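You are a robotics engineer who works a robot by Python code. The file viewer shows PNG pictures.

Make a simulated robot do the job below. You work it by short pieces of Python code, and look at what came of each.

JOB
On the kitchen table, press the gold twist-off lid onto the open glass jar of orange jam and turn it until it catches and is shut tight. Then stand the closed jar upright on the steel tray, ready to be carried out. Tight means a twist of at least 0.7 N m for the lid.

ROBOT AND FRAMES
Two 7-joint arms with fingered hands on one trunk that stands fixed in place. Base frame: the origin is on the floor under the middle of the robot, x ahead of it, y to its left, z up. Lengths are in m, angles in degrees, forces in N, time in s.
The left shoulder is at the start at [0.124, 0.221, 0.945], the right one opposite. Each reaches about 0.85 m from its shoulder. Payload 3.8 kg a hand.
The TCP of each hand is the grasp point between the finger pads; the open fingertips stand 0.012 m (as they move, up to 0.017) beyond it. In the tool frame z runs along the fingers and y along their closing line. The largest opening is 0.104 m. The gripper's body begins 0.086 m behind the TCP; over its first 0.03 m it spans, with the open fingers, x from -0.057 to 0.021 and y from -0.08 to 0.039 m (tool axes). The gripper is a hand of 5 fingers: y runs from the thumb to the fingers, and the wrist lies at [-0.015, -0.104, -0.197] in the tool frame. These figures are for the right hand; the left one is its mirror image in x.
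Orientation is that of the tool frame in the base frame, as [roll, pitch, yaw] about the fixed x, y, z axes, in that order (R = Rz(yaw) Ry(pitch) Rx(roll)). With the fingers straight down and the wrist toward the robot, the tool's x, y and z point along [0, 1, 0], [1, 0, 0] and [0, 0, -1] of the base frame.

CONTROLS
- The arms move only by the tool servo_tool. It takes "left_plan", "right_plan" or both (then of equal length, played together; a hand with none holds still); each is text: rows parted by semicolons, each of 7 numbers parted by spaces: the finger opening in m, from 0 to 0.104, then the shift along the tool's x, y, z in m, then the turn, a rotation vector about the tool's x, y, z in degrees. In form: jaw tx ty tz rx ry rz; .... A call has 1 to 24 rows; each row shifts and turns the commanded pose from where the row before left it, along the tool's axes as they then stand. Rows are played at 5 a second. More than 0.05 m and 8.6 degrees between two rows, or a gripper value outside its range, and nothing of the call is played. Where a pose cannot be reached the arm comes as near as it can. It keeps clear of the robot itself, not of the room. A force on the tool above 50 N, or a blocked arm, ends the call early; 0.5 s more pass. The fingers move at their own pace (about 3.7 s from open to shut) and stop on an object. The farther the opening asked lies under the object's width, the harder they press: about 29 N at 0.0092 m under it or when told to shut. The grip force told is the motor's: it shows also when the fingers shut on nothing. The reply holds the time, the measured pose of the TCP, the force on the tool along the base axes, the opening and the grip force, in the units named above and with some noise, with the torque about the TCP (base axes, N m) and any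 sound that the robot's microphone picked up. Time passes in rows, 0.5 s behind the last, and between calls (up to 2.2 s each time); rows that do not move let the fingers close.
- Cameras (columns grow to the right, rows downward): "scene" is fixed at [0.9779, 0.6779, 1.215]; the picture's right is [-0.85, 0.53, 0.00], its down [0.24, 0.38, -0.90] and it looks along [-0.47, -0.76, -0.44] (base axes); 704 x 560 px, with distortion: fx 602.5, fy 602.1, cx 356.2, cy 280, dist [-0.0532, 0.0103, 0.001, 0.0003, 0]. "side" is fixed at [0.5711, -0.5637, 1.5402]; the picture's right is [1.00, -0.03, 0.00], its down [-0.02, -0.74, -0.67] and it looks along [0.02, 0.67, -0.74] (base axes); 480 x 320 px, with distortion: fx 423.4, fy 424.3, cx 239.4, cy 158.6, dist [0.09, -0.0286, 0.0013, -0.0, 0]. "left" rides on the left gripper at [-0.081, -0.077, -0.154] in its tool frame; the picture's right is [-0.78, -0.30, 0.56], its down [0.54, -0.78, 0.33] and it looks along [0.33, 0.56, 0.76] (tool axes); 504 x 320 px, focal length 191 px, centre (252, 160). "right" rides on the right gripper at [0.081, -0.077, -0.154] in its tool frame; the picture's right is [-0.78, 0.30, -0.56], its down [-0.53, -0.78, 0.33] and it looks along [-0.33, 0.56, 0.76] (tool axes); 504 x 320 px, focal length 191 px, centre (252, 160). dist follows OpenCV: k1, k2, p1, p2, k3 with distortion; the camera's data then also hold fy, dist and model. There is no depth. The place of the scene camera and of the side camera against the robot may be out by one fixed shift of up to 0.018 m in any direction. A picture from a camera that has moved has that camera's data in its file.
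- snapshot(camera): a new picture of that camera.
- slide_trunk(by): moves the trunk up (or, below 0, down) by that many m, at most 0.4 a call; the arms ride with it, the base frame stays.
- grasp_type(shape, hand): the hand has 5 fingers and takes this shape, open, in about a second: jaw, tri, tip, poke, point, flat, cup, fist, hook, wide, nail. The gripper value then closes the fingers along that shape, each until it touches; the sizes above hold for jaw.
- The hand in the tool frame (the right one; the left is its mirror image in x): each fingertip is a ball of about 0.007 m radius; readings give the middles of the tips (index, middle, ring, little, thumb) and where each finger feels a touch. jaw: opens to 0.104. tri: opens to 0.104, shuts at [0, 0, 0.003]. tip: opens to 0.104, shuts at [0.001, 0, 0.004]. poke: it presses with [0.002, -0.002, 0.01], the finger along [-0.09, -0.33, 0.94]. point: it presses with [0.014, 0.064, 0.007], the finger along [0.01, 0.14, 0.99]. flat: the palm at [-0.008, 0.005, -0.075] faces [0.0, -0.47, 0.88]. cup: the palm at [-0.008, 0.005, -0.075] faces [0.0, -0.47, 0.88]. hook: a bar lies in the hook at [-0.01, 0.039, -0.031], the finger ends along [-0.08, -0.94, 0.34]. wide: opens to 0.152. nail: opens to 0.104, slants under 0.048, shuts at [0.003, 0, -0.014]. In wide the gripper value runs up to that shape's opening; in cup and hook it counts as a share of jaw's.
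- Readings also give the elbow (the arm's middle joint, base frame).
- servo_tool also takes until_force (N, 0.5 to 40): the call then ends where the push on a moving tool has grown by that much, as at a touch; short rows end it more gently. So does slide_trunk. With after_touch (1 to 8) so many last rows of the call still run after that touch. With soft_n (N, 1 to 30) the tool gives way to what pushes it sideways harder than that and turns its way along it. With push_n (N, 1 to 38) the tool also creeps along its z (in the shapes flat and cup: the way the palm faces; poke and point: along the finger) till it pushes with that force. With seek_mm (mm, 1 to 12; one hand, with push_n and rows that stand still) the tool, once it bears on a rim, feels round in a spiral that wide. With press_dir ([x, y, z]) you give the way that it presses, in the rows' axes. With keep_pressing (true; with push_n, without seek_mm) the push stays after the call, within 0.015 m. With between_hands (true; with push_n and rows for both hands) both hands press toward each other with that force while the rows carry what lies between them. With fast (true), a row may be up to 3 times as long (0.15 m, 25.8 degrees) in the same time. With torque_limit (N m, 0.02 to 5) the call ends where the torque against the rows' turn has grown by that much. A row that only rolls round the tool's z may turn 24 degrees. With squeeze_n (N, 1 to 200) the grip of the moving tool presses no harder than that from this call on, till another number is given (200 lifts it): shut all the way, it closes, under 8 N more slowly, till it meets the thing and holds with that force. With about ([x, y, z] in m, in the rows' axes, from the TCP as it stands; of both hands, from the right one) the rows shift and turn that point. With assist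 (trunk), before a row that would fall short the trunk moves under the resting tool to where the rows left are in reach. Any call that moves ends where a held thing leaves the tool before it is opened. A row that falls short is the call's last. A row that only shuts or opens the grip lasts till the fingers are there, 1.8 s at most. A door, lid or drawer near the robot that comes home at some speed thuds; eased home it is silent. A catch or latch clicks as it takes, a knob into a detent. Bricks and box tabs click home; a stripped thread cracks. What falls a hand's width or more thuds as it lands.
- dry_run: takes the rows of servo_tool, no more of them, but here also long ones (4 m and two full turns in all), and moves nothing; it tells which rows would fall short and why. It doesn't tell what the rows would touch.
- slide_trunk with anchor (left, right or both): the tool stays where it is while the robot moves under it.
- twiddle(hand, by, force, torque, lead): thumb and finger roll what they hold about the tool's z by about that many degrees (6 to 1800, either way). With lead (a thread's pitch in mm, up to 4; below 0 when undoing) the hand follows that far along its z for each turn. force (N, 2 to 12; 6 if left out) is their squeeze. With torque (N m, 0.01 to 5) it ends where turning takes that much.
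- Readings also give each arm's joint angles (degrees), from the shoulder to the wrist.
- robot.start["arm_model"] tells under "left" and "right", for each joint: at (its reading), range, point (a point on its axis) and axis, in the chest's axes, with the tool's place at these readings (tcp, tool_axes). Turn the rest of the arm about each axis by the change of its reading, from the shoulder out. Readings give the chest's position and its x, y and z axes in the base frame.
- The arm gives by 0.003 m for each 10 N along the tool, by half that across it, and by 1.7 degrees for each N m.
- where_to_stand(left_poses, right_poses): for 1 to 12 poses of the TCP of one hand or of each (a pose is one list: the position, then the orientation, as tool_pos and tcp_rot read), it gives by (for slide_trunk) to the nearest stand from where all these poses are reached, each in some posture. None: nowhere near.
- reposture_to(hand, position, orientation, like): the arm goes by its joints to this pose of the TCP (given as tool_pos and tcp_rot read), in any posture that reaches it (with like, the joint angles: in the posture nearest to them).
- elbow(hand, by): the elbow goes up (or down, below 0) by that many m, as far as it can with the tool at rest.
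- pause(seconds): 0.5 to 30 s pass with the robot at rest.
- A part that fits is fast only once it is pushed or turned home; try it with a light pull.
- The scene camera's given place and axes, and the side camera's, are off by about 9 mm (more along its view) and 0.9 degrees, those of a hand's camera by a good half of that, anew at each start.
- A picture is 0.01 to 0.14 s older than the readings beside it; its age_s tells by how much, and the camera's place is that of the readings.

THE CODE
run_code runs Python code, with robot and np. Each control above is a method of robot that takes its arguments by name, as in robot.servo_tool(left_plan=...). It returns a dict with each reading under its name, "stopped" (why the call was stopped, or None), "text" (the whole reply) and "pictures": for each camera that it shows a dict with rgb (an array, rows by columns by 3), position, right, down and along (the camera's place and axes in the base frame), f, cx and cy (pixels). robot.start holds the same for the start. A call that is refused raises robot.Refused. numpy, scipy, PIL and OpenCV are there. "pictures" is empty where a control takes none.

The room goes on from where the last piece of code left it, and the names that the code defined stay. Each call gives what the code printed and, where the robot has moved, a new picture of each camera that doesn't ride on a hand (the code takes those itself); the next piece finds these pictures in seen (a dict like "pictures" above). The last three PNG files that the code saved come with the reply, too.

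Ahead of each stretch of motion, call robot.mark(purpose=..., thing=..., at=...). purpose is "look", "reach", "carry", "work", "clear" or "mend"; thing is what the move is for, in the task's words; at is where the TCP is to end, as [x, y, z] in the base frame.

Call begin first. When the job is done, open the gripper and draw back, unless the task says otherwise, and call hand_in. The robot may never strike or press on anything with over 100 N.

Request:
begin()

```text
The code runs in /workdir/runs/start0.
t: 0.0
left_tool_pos: [0.4835, 0.1801, 1.0665]
left_tcp_rot: [-180.0, 0.0, 89.9]
left_wrist_force: [0.5, -0.3, 0.1]
left_wrist_torque: [0.0, -0.03, -0.01]
left_gripper_width: 0.1038
left_gripper_force: 0.1
left_shape: jaw
left_fingertips: [[-0.0054, 0.0576, 0.0022], [0.0117, 0.0589, 0.0044], [0.0277, 0.0601, -0.0007], [0.0434, 0.0576, -0.0191], [-0.0002, -0.0589, 0.0026]]
left_joint angles: [135.9, 49.3, -55.2, 109.1, 88.1, -115.2, 56.4]
left_elbow: [0.3109, 0.4281, 1.0388]
right_tool_pos: [0.5262, -0.2706, 1.0563]
right_tcp_rot: [180.0, 0.0, 90.0]
right_wrist_force: [0.1, 0.5, -0.5]
right_wrist_torque: [0.01, -0.03, 0.01]
right_gripper_width: 0.1037
right_gripper_force: 0.1
right_shape: jaw
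right_fingertips: [[0.0061, 0.0578, 0.0024], [-0.0113, 0.0592, 0.004], [-0.0279, 0.0592, 0.0005], [-0.0432, 0.0568, -0.019], [-0.0003, -0.059, 0.0019]]
right_joint angles: [123.3, 55.3, -43.8, 102.5, 78.8, -115.2, 38.5]
right_elbow: [0.3032, -0.4491, 0.9968]
trunk travel left (down, up): [-0.056, 0.4]
chest position: [0.0872, 0.0008, 0.9599]
chest axes: [[0.9149, -0.0004, -0.4038], [0.0004, 1.0, 0.0], [0.4038, -0.0002, 0.9149]]
at 0 s; pictures: scene, side
```

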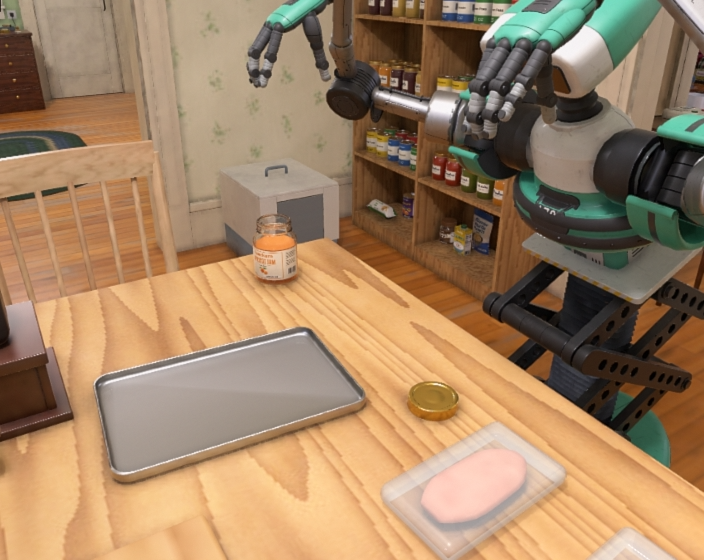

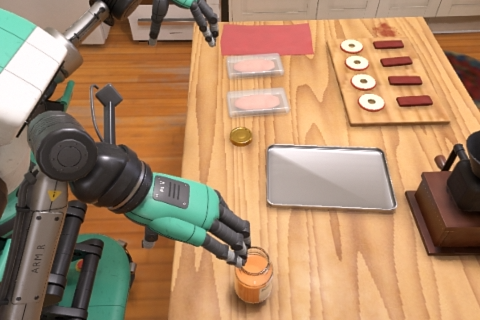

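```python
import cv2, json
from PIL import Image
print(robot.start.keys())
for k,v in robot.start.items():
    if k not in('pictures','text'): print(k, v)
P={}
for c in ['scene','side','left','right']:
    r=robot.snapshot(camera=c)
    p=r['pictures'][c]; P[c]=p
    print(c,{k:v for k,v in p.items() if k!='rgb'})
def up(p,name,box=None,s=3):
    im=Image.fromarray(np.asarray(p['rgb']).astype(np.uint8))
    if box: im=im.crop(box)
    im.resize((int(im.width*s),int(im.height*s)),Image.BICUBIC).save(name)
up(P['left'],'l.png',s=2);up(P['right'],'r.png',s=2);up(P['side'],'s.png',s=3)
```

```text
dict_keys(['stopped', 'text', 't', 'left_tool_pos', 'left_tcp_rot', 'left_wrist_force', 'left_wrist_torque', 'left_gripper_width', 'left_gripper_force', 'left_shape', 'left_fingertips', 'left_joint angles', 'left_elbow', 'right_tool_pos', 'right_tcp_rot', 'right_wrist_force', 'right_wrist_torque', 'right_gripper_width', 'right_gripper_force', 'right_shape', 'right_fingertips', 'right_joint angles', 'right_elbow', 'trunk travel left (down, up)', 'chest position', 'chest axes', 'pictures', 'arm_model'])
stopped None
t 0.0
left_tool_pos [0.4835, 0.1801, 1.0665]
left_tcp_rot [-180.0, 0.0, 89.9]
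left_wrist_force [0.5, -0.3, 0.1]
left_wrist_torque [0.0, -0.03, -0.01]
left_gripper_width 0.1038
left_gripper_force 0.1
left_shape jaw
left_fingertips [[-0.0054, 0.0576, 0.0022], [0.0117, 0.0589, 0.0044], [0.0277, 0.0601, -0.0007], [0.0434, 0.0576, -0.0191], [-0.0002, -0.0589, 0.0026]]
left_joint angles [135.9, 49.3, -55.2, 109.1, 88.1, -115.2, 56.4]
left_elbow [0.3109, 0.4281, 1.0388]
right_tool_pos [0.5262, -0.2706, 1.0563]
right_tcp_rot [180.0, 0.0, 90.0]
right_wrist_force [0.1, 0.5, -0.5]
right_wrist_torque [0.01, -0.03, 0.01]
right_gripper_width 0.1037
right_gripper_force 0.1
right_shape jaw
right_fingertips [[0.0061, 0.0578, 0.0024], [-0.0113, 0.0592, 0.004], [-0.0279, 0.0592, 0.0005], [-0.0432, 0.0568, -0.019], [-0.0003, -0.059, 0.0019]]
right_joint angles [123.3, 55.3, -43.8, 102.5, 78.8, -115.2, 38.5]
right_elbow [0.3032, -0.4491, 0.9968]
trunk travel left (down, up) [-0.056, 0.4]
chest position [0.0872, 0.0008, 0.9599]
chest axes [[0.9149, -0.0004, -0.4038], [0.0004, 1.0, 0.0], [0.4038, -0.0002, 0.9149]]
arm_model {'left': {'at': [135.89, 49.32, -55.16, 109.13, 88.12, -115.17, 56.4], 'range': [[-66.0, 170.0], [-23.0, 147.0], [-147.0, 147.0], [2.0, 144.0], [-164.0, 164.0], [-115.0, 115.0], [-172.0, 172.0]], 'point': [[0.0396, 0.1521, 0.0001], [0.0396, 0.2211, 0.0001], [0.0793, 0.2876, 0.0411], [0.1727, 0.4268, 0.1618], [0.1722, 0.3636, 0.2507], [0.1439, 0.1955, 0.3945], [0.1919, 0.1955, 0.3677]], 'axis': [[0.0, -1.0, 0.0], [-0.7183, 0.0, 0.6958], [-0.4535, -0.7584, -0.4681], [0.891, -0.3724, -0.2598], [0.1271, 0.754, -0.6445], [-0.4064, -0.5531, -0.7272], [-0.873, 0.0001, 0.4878]], 'slides': [False, False, False, False, False, False, False], 'tcp': [0.319, 0.1805, 0.2562], 'tool_axes': [[0.0002, 1.0, 0.0001], [0.9149, -0.0003, 0.4036], [0.4036, 0.0, -0.9149]]},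 'right': {'at': [123.26, 55.29, -43.82, 102.51, 78.84, -115.17, 38.46], 'range': [[-66.0, 170.0], [-23.0, 147.0], [-147.0, 147.0], [2.0, 144.0], [-164.0, 164.0], [-115.0, 115.0], [-172.0, 172.0]], 'point': [[0.0396, -0.1521, 0.0001], [0.0396, -0.2211, 0.0001], [0.0813, -0.2931, 0.0275], [0.1809, -0.4495, 0.1185], [0.1926, -0.4116, 0.2201], [0.1869, -0.286, 0.4043], [0.2349, -0.286, 0.3774]], 'axis': [[0.0, -1.0, 0.0], [0.5487, 0.0, -0.836], [0.4761, -0.822, 0.3125], [-0.8758, -0.4109, 0.2534], [-0.0252, 0.5631, 0.826], [0.3034, -0.783, 0.543], [0.8728, -0.0002, -0.488]], 'slides': [False, False, False, False, False, False, False], 'tcp': [0.3621, -0.271, 0.2659], 'tool_axes': [[0.0002, 1.0, -0.0001], [0.915, -0.0001, 0.4034], [0.4034, -0.0002, -0.915]]}}
scene {'position': array([0.9779, 0.6779, 1.215 ]), 'right': array([-0.8481,  0.5299,  0.    ]), 'down': array([ 0.2357,  0.3773, -0.8956]), 'along': array([-0.4746, -0.7595, -0.4448]), 'f': 602.5, 'cx': 356.2, 'cy': 280.0, 'fy': 602.1, 'dist': array([-0.0532,  0.0103,  0.001 ,  0.0003,  0.    ]), 'model': 'radial', 'age_s': 0.037}
side {'position': array([ 0.5711, -0.5637,  1.5402]), 'right': array([ 0.9995, -0.0312,  0.    ]), 'down': array([-0.0232, -0.7427, -0.6692]), 'along': array([ 0.0208,  0.6689, -0.7431]), 'f': 423.4, 'cx': 239.4, 'cy': 158.6, 'fy': 424.3, 'dist': array([ 0.09  , -0.0286,  0.0013, -0.    ,  0.    ]), 'model': 'radial', 'age_s': 0.04}
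left {'position': array([0.4056, 0.0998, 1.2192]), 'right': array([-0.2961, -0.7763, -0.5565]), 'down': array([-0.7769,  0.5346, -0.3325]), 'along': array([ 0.5556,  0.334 , -0.7614]), 'f': 190.8, 'cx': 252.0, 'cy': 160.0, 'age_s': 0.045}
right {'position': array([ 0.45  , -0.1899,  1.2128]), 'right': array([ 0.2963, -0.7767,  0.5558]), 'down': array([-0.7778, -0.534 , -0.3315]), 'along': array([ 0.5543, -0.334 , -0.7624]), 'f': 190.8, 'cx': 252.0, 'cy': 160.0, 'age_s': 0.017}
at 0 s; pictures: l.png, r.png, s.png
```

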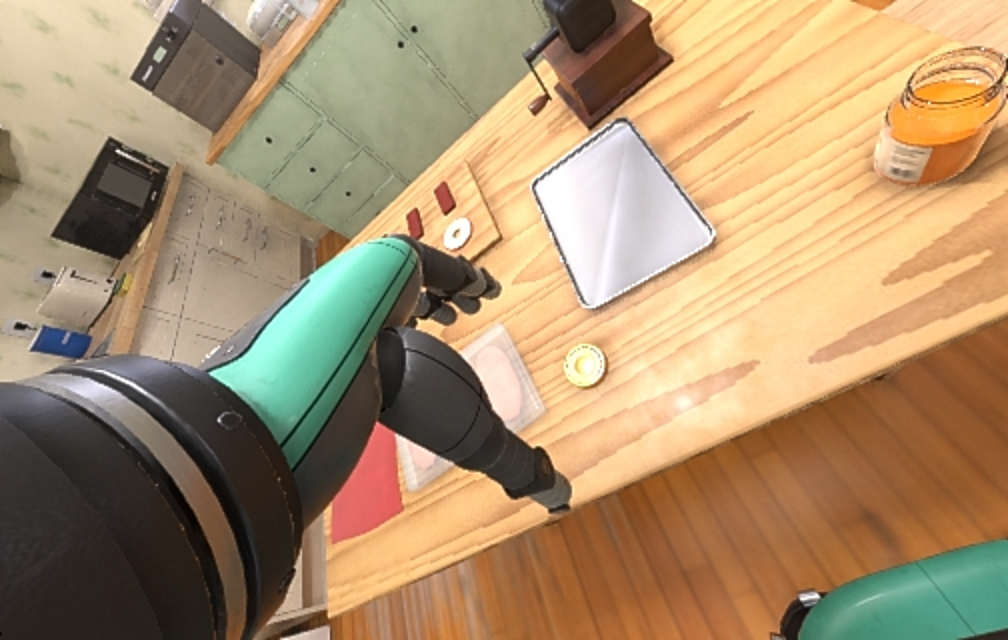

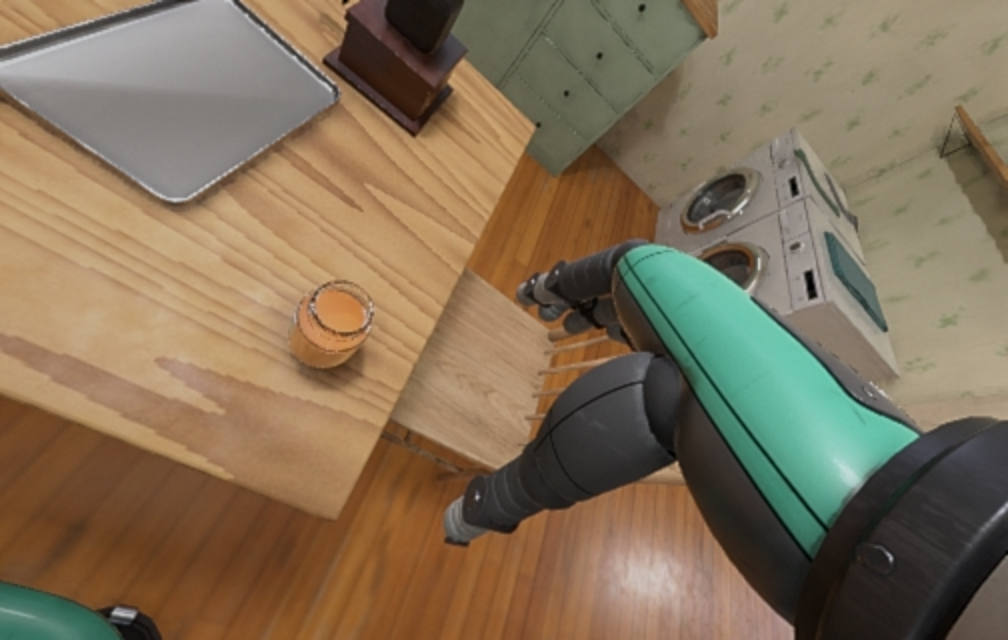

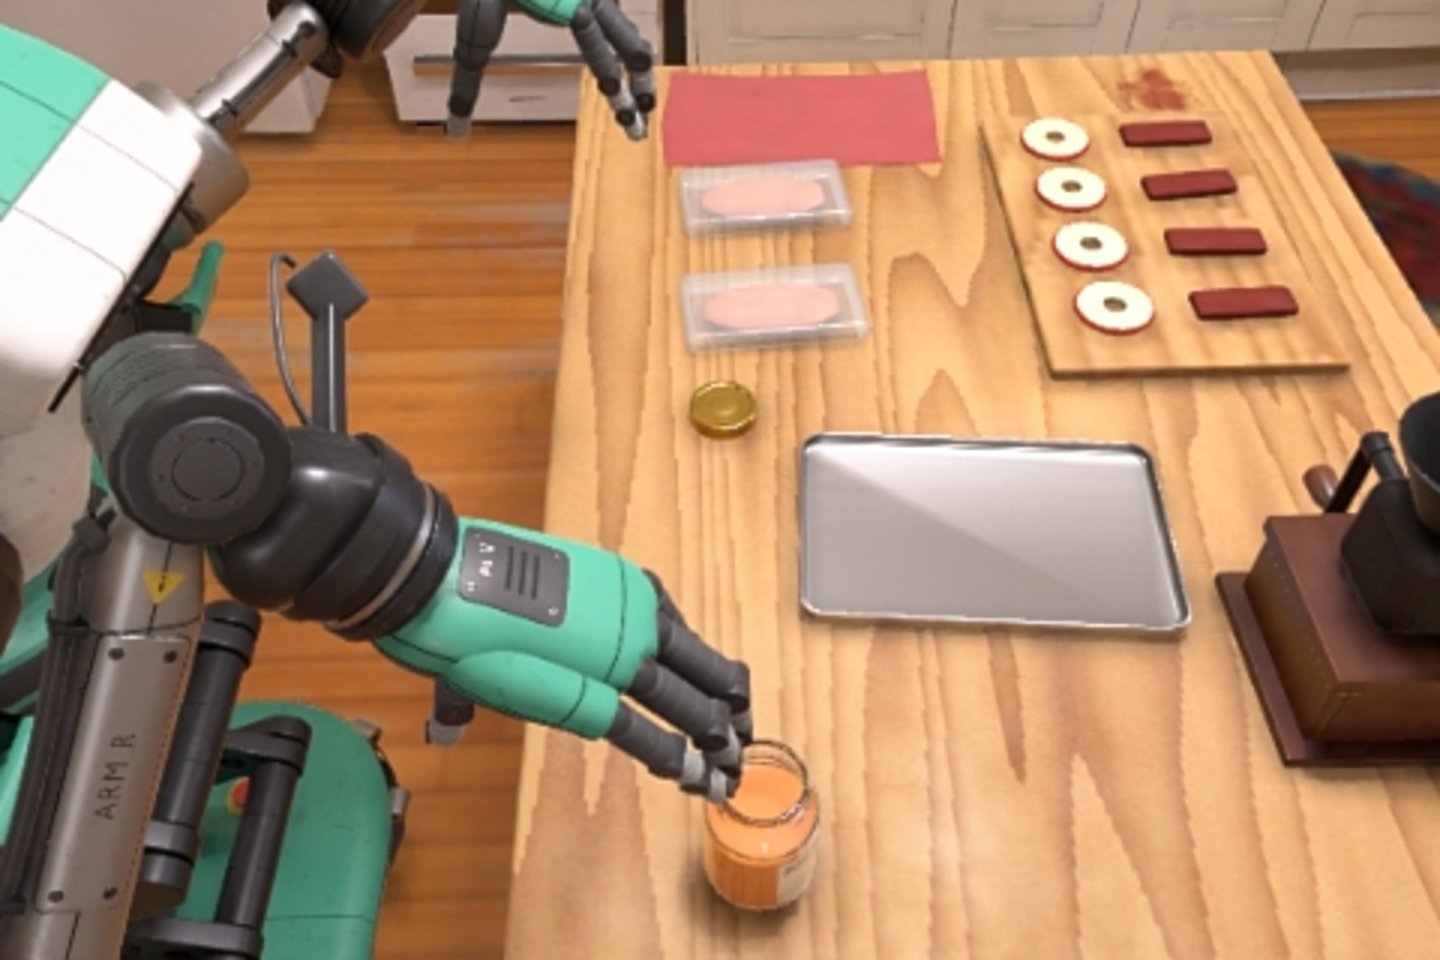

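```python
def avgshot(c,n=6):
    ims=[]
    for i in range(n):
        p=robot.snapshot(camera=c)['pictures'][c]; ims.append(np.asarray(p['rgb']).astype(float))
    p=dict(p); p['rgb']=np.mean(ims,0).round().astype(np.uint8); return p
P={c:avgshot(c) for c in ['scene','side','left','right']}
P0=dict(P)
def crop(p,cx,cy,w,s,grid=10):
    im=np.asarray(p['rgb']).astype(np.uint8)
    x0=int(cx-w//2); y0=int(cy-w//2)
    c=Image.fromarray(im).crop((x0,y0,x0+w,y0+w)).resize((w*s,w*s),Image.BICUBIC)
    c=np.array(c)
    for x in range(x0,x0+w):
        if x%grid==0:
            X=int((x-x0+0.5)*s); cv2.line(c,(X,0),(X,8),(0,0,255),1); cv2.putText(c,str(x),(X-12,20),0,0.4,(0,0,255),1)
    for y in range(y0,y0+w):
        if y%grid==0:
            Y=int((y-y0+0.5)*s); cv2.line(c,(0,Y),(8,Y),(0,0,255),1); cv2.putText(c,str(y),(9,Y+4),0,0.4,(0,0,255),1)
    return c
a=np.hstack([crop(P['scene'],275,248,80,8),crop(P['side'],254,275,80,8)])
b=np.hstack([crop(P['left'],470,58,80,8),crop(P['right'],166,162,80,8)])
Image.fromarray(np.vstack([a,b])).save('a.png')
a=np.hstack([crop(P['scene'],433,400,64,8),crop(P['side'],241,136,32,16),crop(P['left'],292,183,32,16)])
Image.fromarray(a).save('b.png')
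up(P['scene'],'c.png',s=2)
```

```text
at 0 s; pictures: a.png, b.png, c.png
```

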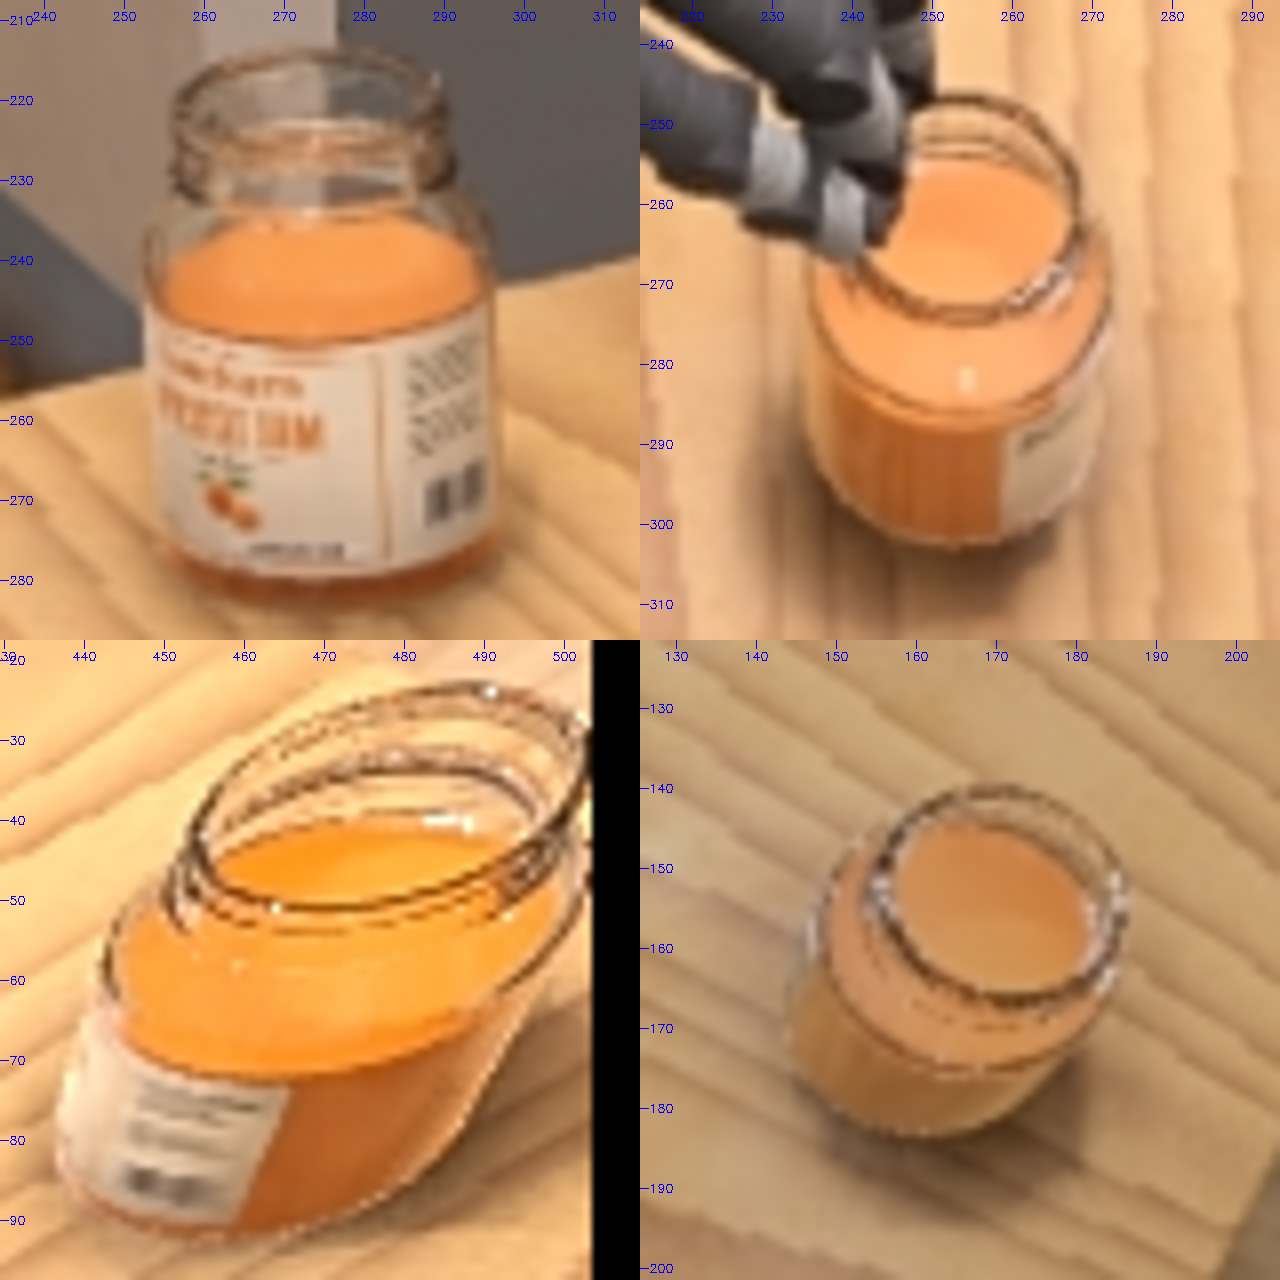

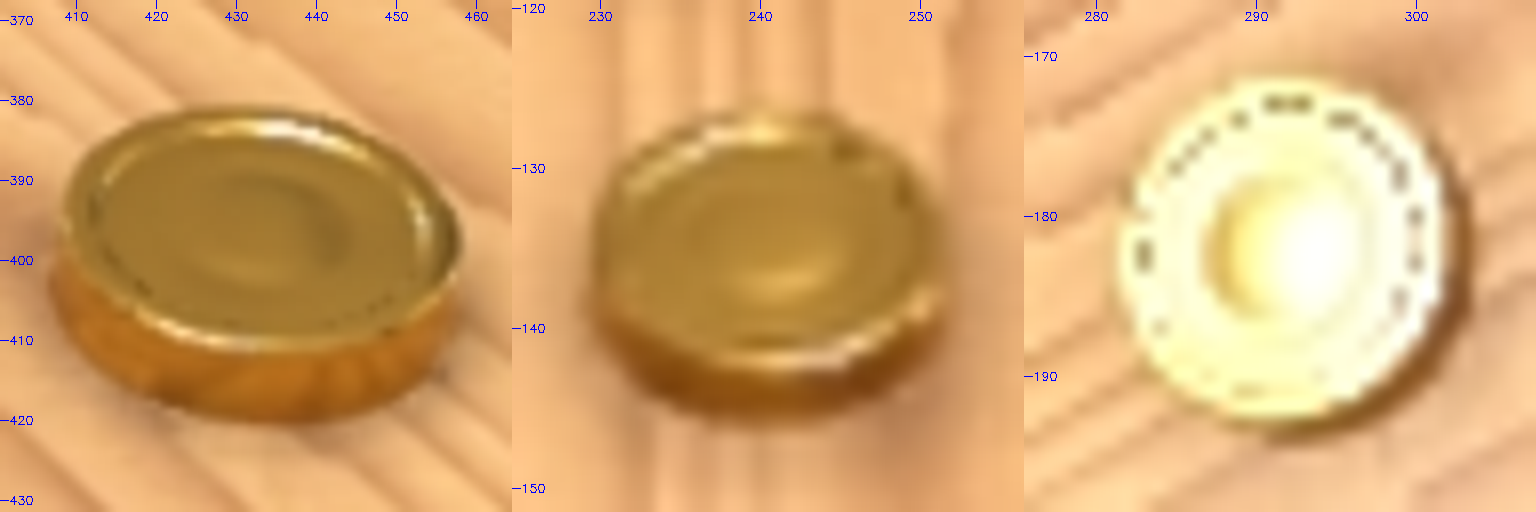

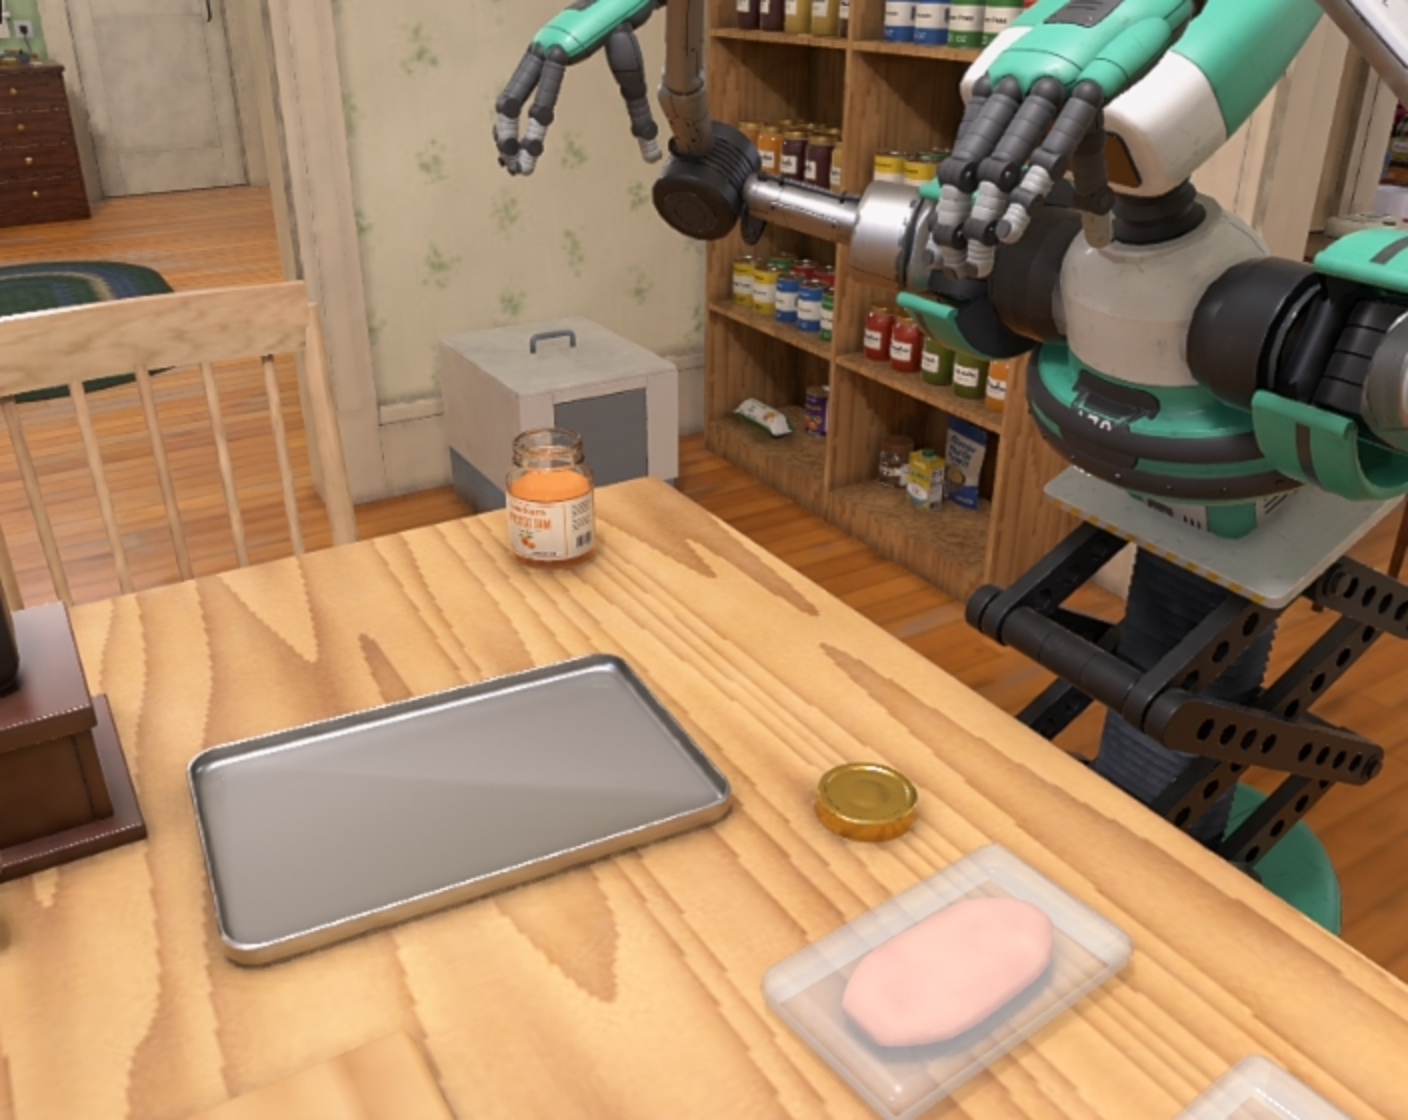

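```python
from scipy.spatial.transform import Rotation as Rot, Slerp
from scipy.optimize import least_squares
np.set_printoptions(precision=4,suppress=True,linewidth=160)
def Kd(p):
    return np.array([[p['f'],0,p['cx']],[0,p.get('fy',p['f']),p['cy']],[0,0,1.]]), np.array(p.get('dist',np.zeros(5)),float)
def Rc(p): return np.array([p['right'],p['down'],p['along']],float)
def ray(p,u,v):
    K,d=Kd(p); xy=cv2.undistortPoints(np.array([[[u,v]]],float),K,d)[0,0]
    r=Rc(p).T@np.array([xy[0],xy[1],1]); return np.array(p['position'],float), r/np.linalg.norm(r)
def proj(p,X):
    K,d=Kd(p); X=np.atleast_2d(X); c=(X-np.array(p['position']))@Rc(p).T
    return cv2.projectPoints(c,np.zeros(3),np.zeros(3),K,d)[0][:,0]
def tri(obs):
    A=np.zeros((3,3));b=np.zeros(3)
    for p,u,v in obs:
        o,r=ray(p,u,v);M=np.eye(3)-np.outer(r,r);A+=M;b+=M@o
    X=np.linalg.solve(A,b)
    return X,[proj(p,X)[0]-[u,v] for p,u,v in obs]
def onz(p,u,v,z):
    o,r=ray(p,u,v);return o+r*(z-o[2])/r[2]
print(tri([(P['scene'],273,219.7),(P['side'],254,260.2),(P['left'],478,37.6),(P['right'],170.2,153.5)]))
print(tri([(P['scene'],433.2,396),(P['side'],240.5,134.7),(P['left'],291.7,182.3)]))
S=robot.start
def TR(s,h): return np.array(s[h+'_tool_pos'],float), Rot.from_euler('xyz',s[h+'_tcp_rot'],degrees=True).as_matrix()
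tiles=[]
for c,h in [('scene','left'),('scene','right'),('side','left'),('side','right')]:
    t,R=TR(S,h); tips=np.array(S[h+'_fingertips'])@R.T+t
    uv=proj(P[c],tips); print(c,h,uv)
    m=(uv.max(0)+uv.min(0))/2; w=128;s=5
    cx,cy=int(m[0]),int(m[1])
    im=crop(P[c],cx,cy,w,s)
    for u,v in uv: cv2.circle(im,(int((u-(cx-w//2)+.5)*s),int((v-(cy-w//2)+.5)*s)),3,(255,0,0),-1)
    tiles.append(im)
Image.fromarray(np.vstack([np.hstack(tiles[:2]),np.hstack(tiles[2:])])).save('a.png')
tiles=[]
for c,h in [('left','left'),('right','right')]:
    t,R=TR(S,h); tips=np.array(S[h+'_fingertips'])@R.T+t
    uv=proj(P[c],tips); print(c,h,uv)
    m=(uv.max(0)+uv.min(0))/2; w=160;s=5
    cx,cy=int(m[0]),int(m[1])
    im=crop(P[c],cx,cy,w,s)
    for u,v in uv: cv2.circle(im,(int((u-(cx-w//2)+.5)*s),int((v-(cy-w//2)+.5)*s)),3,(255,0,0),-1)
    tiles.append(im)
Image.fromarray(np.hstack(tiles)).save('b.png')
```

```text
(array([ 0.6093, -0.1836,  0.86  ]), [array([-4.4708,  3.0967]), array([ 0.1382, -5.0917]), array([ 8.9629, -1.975 ]), array([-0.7936,  0.9623])])
(array([0.5966, 0.2209, 0.7661]), [array([-9.9343, -0.5976]), array([-0.7037, -1.2494]), array([-0.2517,  3.6964])])
scene left [[450.9759 135.9533]
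 [460.2201 141.2572]
 [469.7505 139.6765]
 [483.3693 124.5761]
 [529.6232 125.768 ]]
scene right [[254.7452  93.5081]
 [249.824   93.1417]
 [245.772   89.6538]
 [242.7072  76.442 ]
 [315.9138  86.5941]]
side left [[212.7264  43.1277]
 [213.5171  39.2571]
 [214.0645  32.5813]
 [212.4689  20.0852]
 [153.9654  42.4711]]
side right [[242.0913 236.6199]
 [243.6434 248.9788]
 [244.166  259.3051]
 [242.8024 262.8511]
 [152.503  243.4618]]
left left [[241.5212 147.9588]
 [231.4081 155.8424]
 [218.5558 160.8109]
 [198.0402 164.5176]
 [274.7322 257.8012]]
right right [[260.0787 149.8568]
 [270.7078 157.5075]
 [282.73   163.9014]
 [303.3739 167.1974]
 [227.7127 259.8979]]
at 0 s; pictures: a.png, b.png
```

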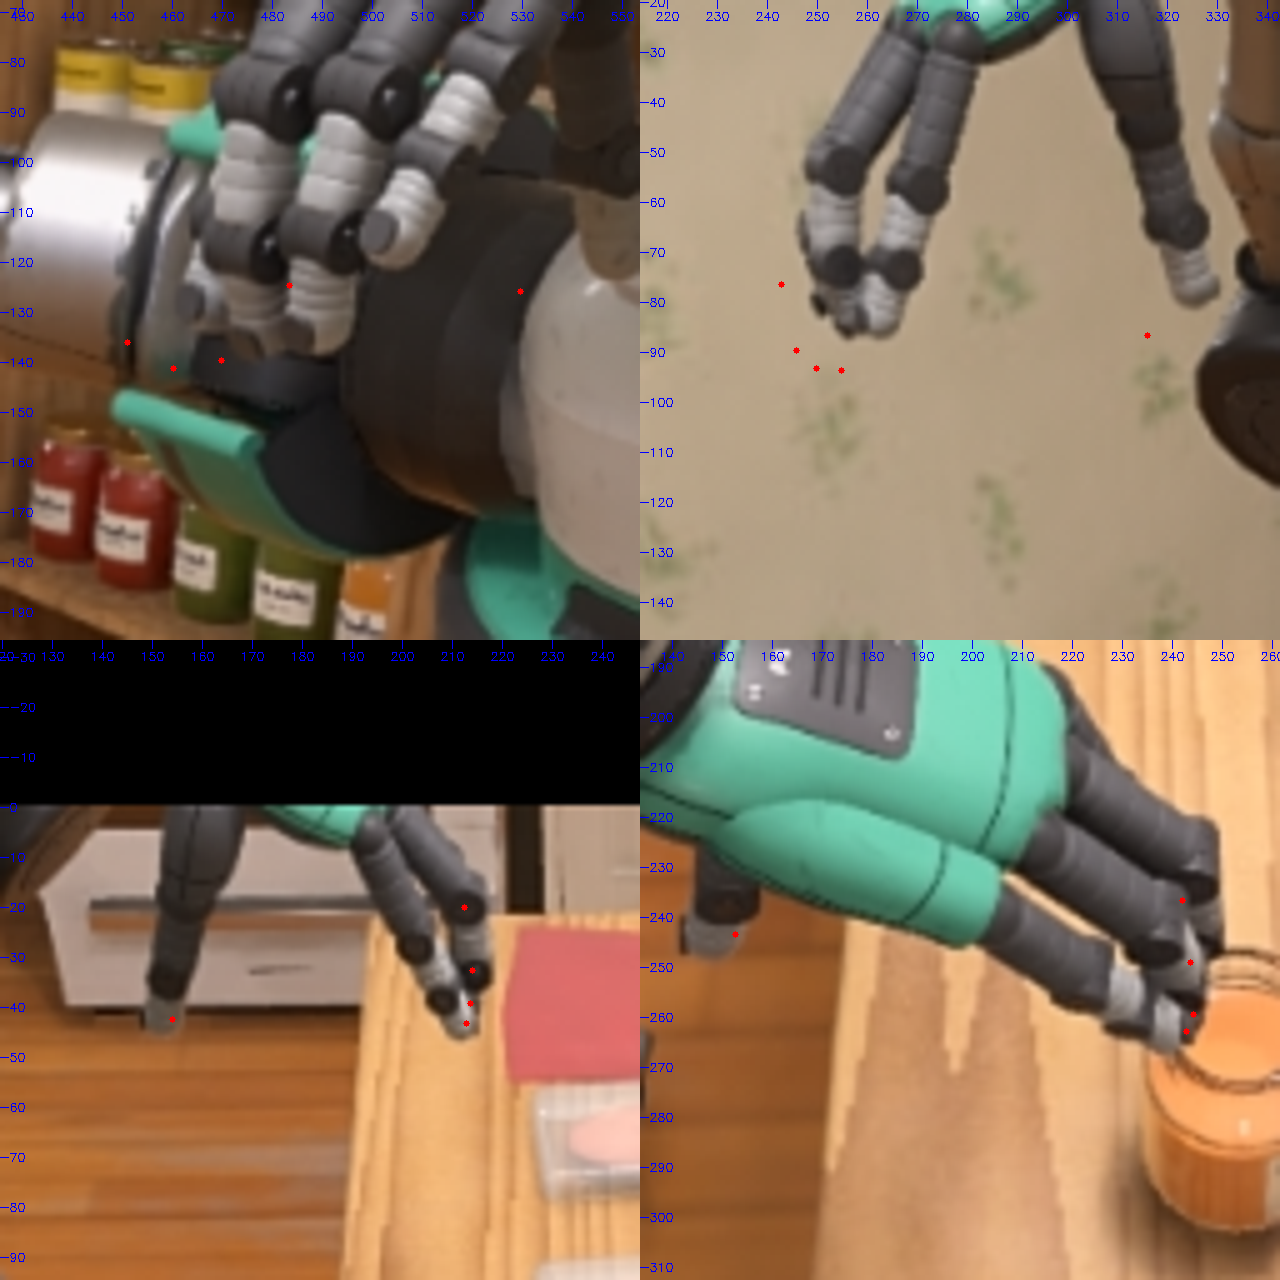

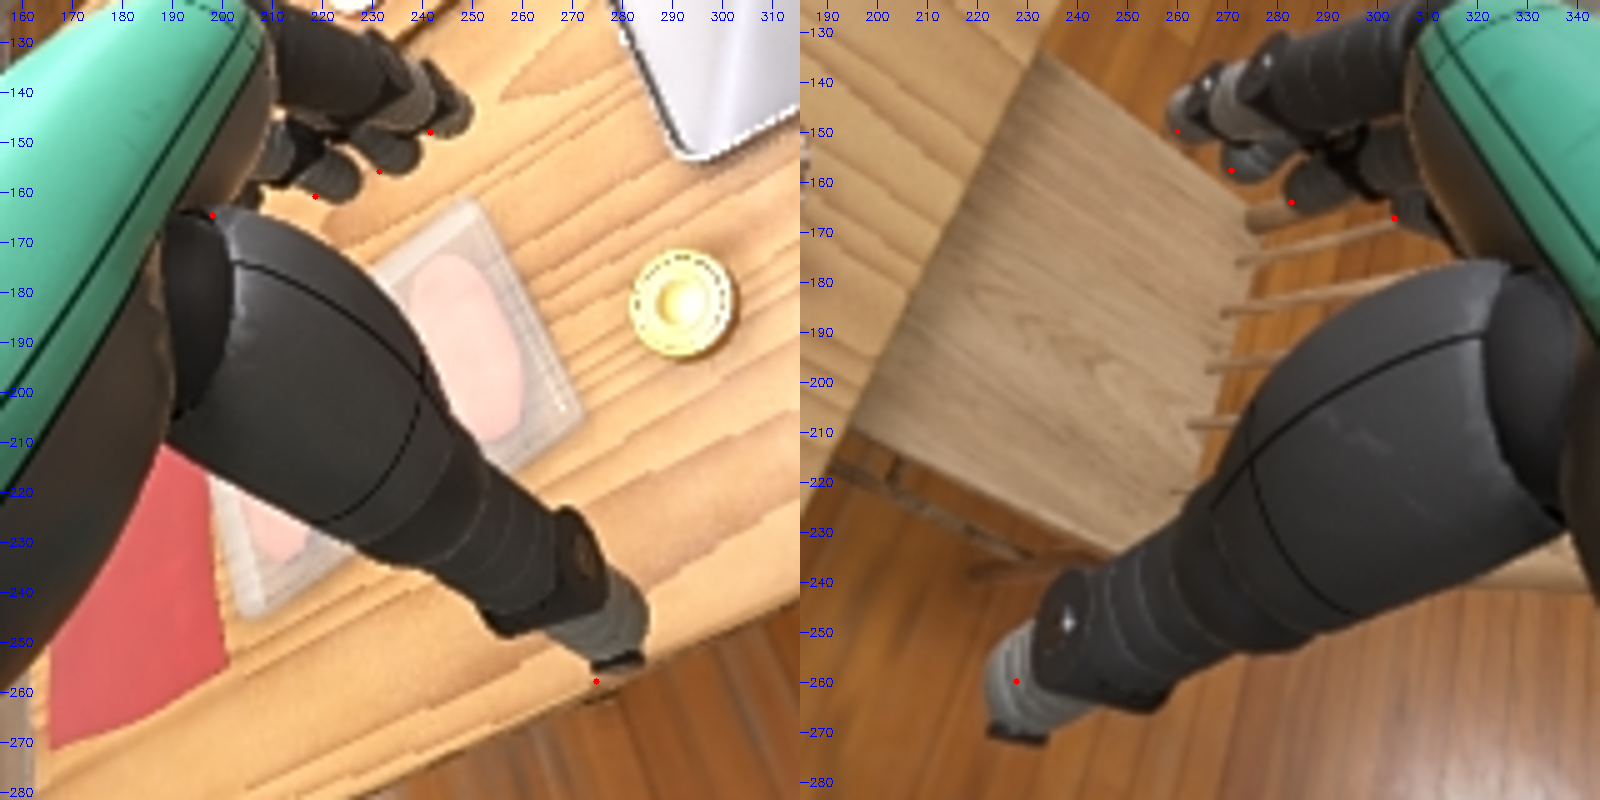

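```python
cams=['scene','side','left','right']
def corr(p,e):
    q=dict(p); R=Rc(p)
    # orthonormalise
    U,_,Vt=np.linalg.svd(R); R=U@Vt
    q['position']=np.array(p['position'])+R.T@e[:3]
    R2=Rot.from_rotvec(e[3:6]).as_matrix()@R
    q['right'],q['down'],q['along']=R2
    return q
def tipsW(s,h):
    t,R=TR(s,h); return np.array(s[h+'_fingertips'])@R.T+t
TL,TRr=tipsW(S,'left'),tipsW(S,'right')
known=[('scene',P0['scene'],TL[0],470.5,127.5,2),('scene',P0['scene'],TL[1],477.5,134,1.5),('scene',P0['scene'],TL[2],488,133,1.5),('scene',P0['scene'],TL[3],504,115,1.5),('scene',P0['scene'],TL[4],548,117,2),
('scene',P0['scene'],TRr[0],262,82.5,1),('scene',P0['scene'],TRr[1],256.5,82,1.5),('scene',P0['scene'],TRr[4],325,76,1),
('side',P0['side'],TL[0],211.5,42,1),('side',P0['side'],TL[4],152,42,1),('side',P0['side'],TRr[4],148.3,242.5,1),('side',P0['side'],TRr[3],240,262,2),
('left',P0['left'],TL[0],245,144,1.5),('left',P0['left'],TL[1],235,151.5,1.2),('left',P0['left'],TL[2],223,157.5,1.2),('left',P0['left'],TL[4],277,248,2.5),
('right',P0['right'],TRr[0],262.5,147,1.5),('right',P0['right'],TRr[1],273.5,155.5,1.2),('right',P0['right'],TRr[2],286,161.5,1.2),('right',P0['right'],TRr[4],229,262,2.5)]
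ties=[[('scene',P0['scene'],273,219.7),('side',P0['side'],254,260.2),('left',P0['left'],477.3,38),('right',P0['right'],170.2,153.5)],
[('scene',P0['scene'],433.2,395.6),('side',P0['side'],240.5,134.7),('left',P0['left'],291.7,182.3)],
[('scene',P0['scene'],326,238.3),('right',P0['right'],168,259.5)], # table corner
[('scene',P0['scene'],305,327.5),('side',P0['side'],268,203),('left',P0['left'],357.5,118),('right',P0['right'],88,101)],
[('scene',P0['scene'],365,399.5),('side',P0['side'],269,146),('left',P0['left'],294,153.3)],
[('scene',P0['scene'],116,474.5),('side',P0['side'],381.5,149.5),('left',P0['left'],265.5,92)],
[('scene',P0['scene'],95,380),('side',P0['side'],394.5,208.5),('left',P0['left'],311,59),('right',P0['right'],169.5,48)],
]
tw=[0.7,0.7,1,2,2,2,2]
plane=[]
def BA(known,ties,tw,plane,x0=None):
    def unpack(x): return {c:x[6*i:6*i+6] for i,c in enumerate(cams)},x[24]
    def res(x):
        E,zt=unpack(x); r=[]
        cache={}
        def C(c,p):
            k=(c,id(p))
            if k not in cache: cache[k]=corr(p,E[c])
            return cache[k]
        for c in cams:
            sp,sr=(0.011,0.6) if c in('scene','side') else (0.0035,0.35)
            r+=list(E[c][:3]/sp)+list(E[c][3:]/np.radians(sr))
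        for c,p,X,u,v,s in known: r+=list((proj(C(c,p),X)[0]-[u,v])/s)
        for t,s in zip(ties,tw):
            X,rr=tri([(C(c,p),u,v) for c,p,u,v in t]); r+=list(np.ravel(rr)/s)
        for (c1,p1,uv1,c2,p2,uv2,s) in plane:
            r+=list(np.ravel(onzv(C(c1,p1),uv1,zt)[:,:2]-onzv(C(c2,p2),uv2,zt)[:,:2])/s)
        r.append((zt-0.75)/1.0)
        return np.array(r)
    if x0 is None: x0=np.zeros(25); x0[24]=0.75
    o=least_squares(res,x0,loss='soft_l1',x_scale=0.01)
    return unpack(o.x)+(o,)
def onzv(p,uv,z):
    K,d=Kd(p); xy=cv2.undistortPoints(np.array(uv,float).reshape(-1,1,2),K,d)[:,0]
    r=np.c_[xy,np.ones(len(xy))]@Rc(p); o=np.array(p['position'])
    return o+r*((z-o[2])/r[:,2])[:,None]
E,zt,o=BA(known,ties,tw,plane)
for c in cams: print(c,E[c][:3],np.degrees(E[c][3:]))
for t in ties: print(tri([(corr(p,E[c]),u,v) for c,p,u,v in t]))
res_=0.001
gx=np.arange(0.35,1.15,res_);gy=np.arange(0.55,-0.35,-res_)
def ortho(p,z):
    X,Y=np.meshgrid(gx,gy); W=np.c_[X.ravel(),Y.ravel(),np.full(X.size,z)]
    c=(W-p['position'])@Rc(p).T; K,d=Kd(p)
    x=c[:,0]/c[:,2];y=c[:,1]/c[:,2];r2=x*x+y*y;k=1+d[0]*r2+d[1]*r2*r2
    xd=x*k+2*d[2]*x*y+d[3]*(r2+2*x*x); yd=y*k+d[2]*(r2+2*y*y)+2*d[3]*x*y
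    u=K[0,0]*xd+K[0,2];v=K[1,1]*yd+K[1,2]; u[c[:,2]<0.02]=-10
    return cv2.remap(np.asarray(p['rgb']).astype(np.uint8),u.reshape(X.shape).astype(np.float32),v.reshape(X.shape).astype(np.float32),cv2.INTER_CUBIC)
zt=tri([(corr(p,E[c]),u,v) for c,p,u,v in ties[2]])[0][2]
O={c:ortho(corr(P0[c],E[c]),zt) for c in cams}
Image.fromarray(np.vstack([np.hstack([O['scene'],O['side']]),np.hstack([O['left'],O['right']])])).save('a.png')
```

```text
scene [-0.0134 -0.0037  0.0209] [0.7568 0.0333 0.4201]
side [0.0035 0.0062 0.0069] [-0.4764  0.0151  0.2913]
left [-0.0035  0.0051 -0.0101] [-0.0962 -0.0518 -0.2742]
right [-0.0021  0.002   0.0055] [ 0.1187  0.0554 -0.0035]
(array([ 0.6132, -0.1859,  0.8519]), [array([0.1662, 0.295 ]), array([ 0.0859, -0.4903]), array([0.3305, 0.0952]), array([0.5319, 0.0535])])
(array([0.6007, 0.2203, 0.7654]), [array([-0.3673,  0.0503]), array([-0.2039,  0.0331]), array([-0.1361, -0.0149])])
(array([ 0.4564, -0.2967,  0.7446]), [array([-0.3079, -0.0398]), array([-0.286 ,  0.2061])])
(array([0.6578, 0.0027, 0.7638]), [array([-0.7544, -0.5348]), array([ 0.5693, -0.1279]), array([-0.1559,  0.1236]), array([-0.8623,  0.7457])])
(array([0.6717, 0.1798, 0.7627]), [array([-1.5425, -0.7221]), array([-0.1734,  0.238 ]), array([-0.4004,  0.6005])])
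(array([0.9484, 0.1589, 0.7654]), [array([0.746 , 1.1339]), array([-0.3657,  0.0592]), array([-0.0691, -0.5811])])
(array([ 0.9341, -0.0177,  0.7628]), [array([1.6977, 1.093 ]), array([0.4951, 0.1585]), array([ 0.1875, -0.7285]), array([-0.3001, -0.2734])])
at 0 s; pictures: a.png
```

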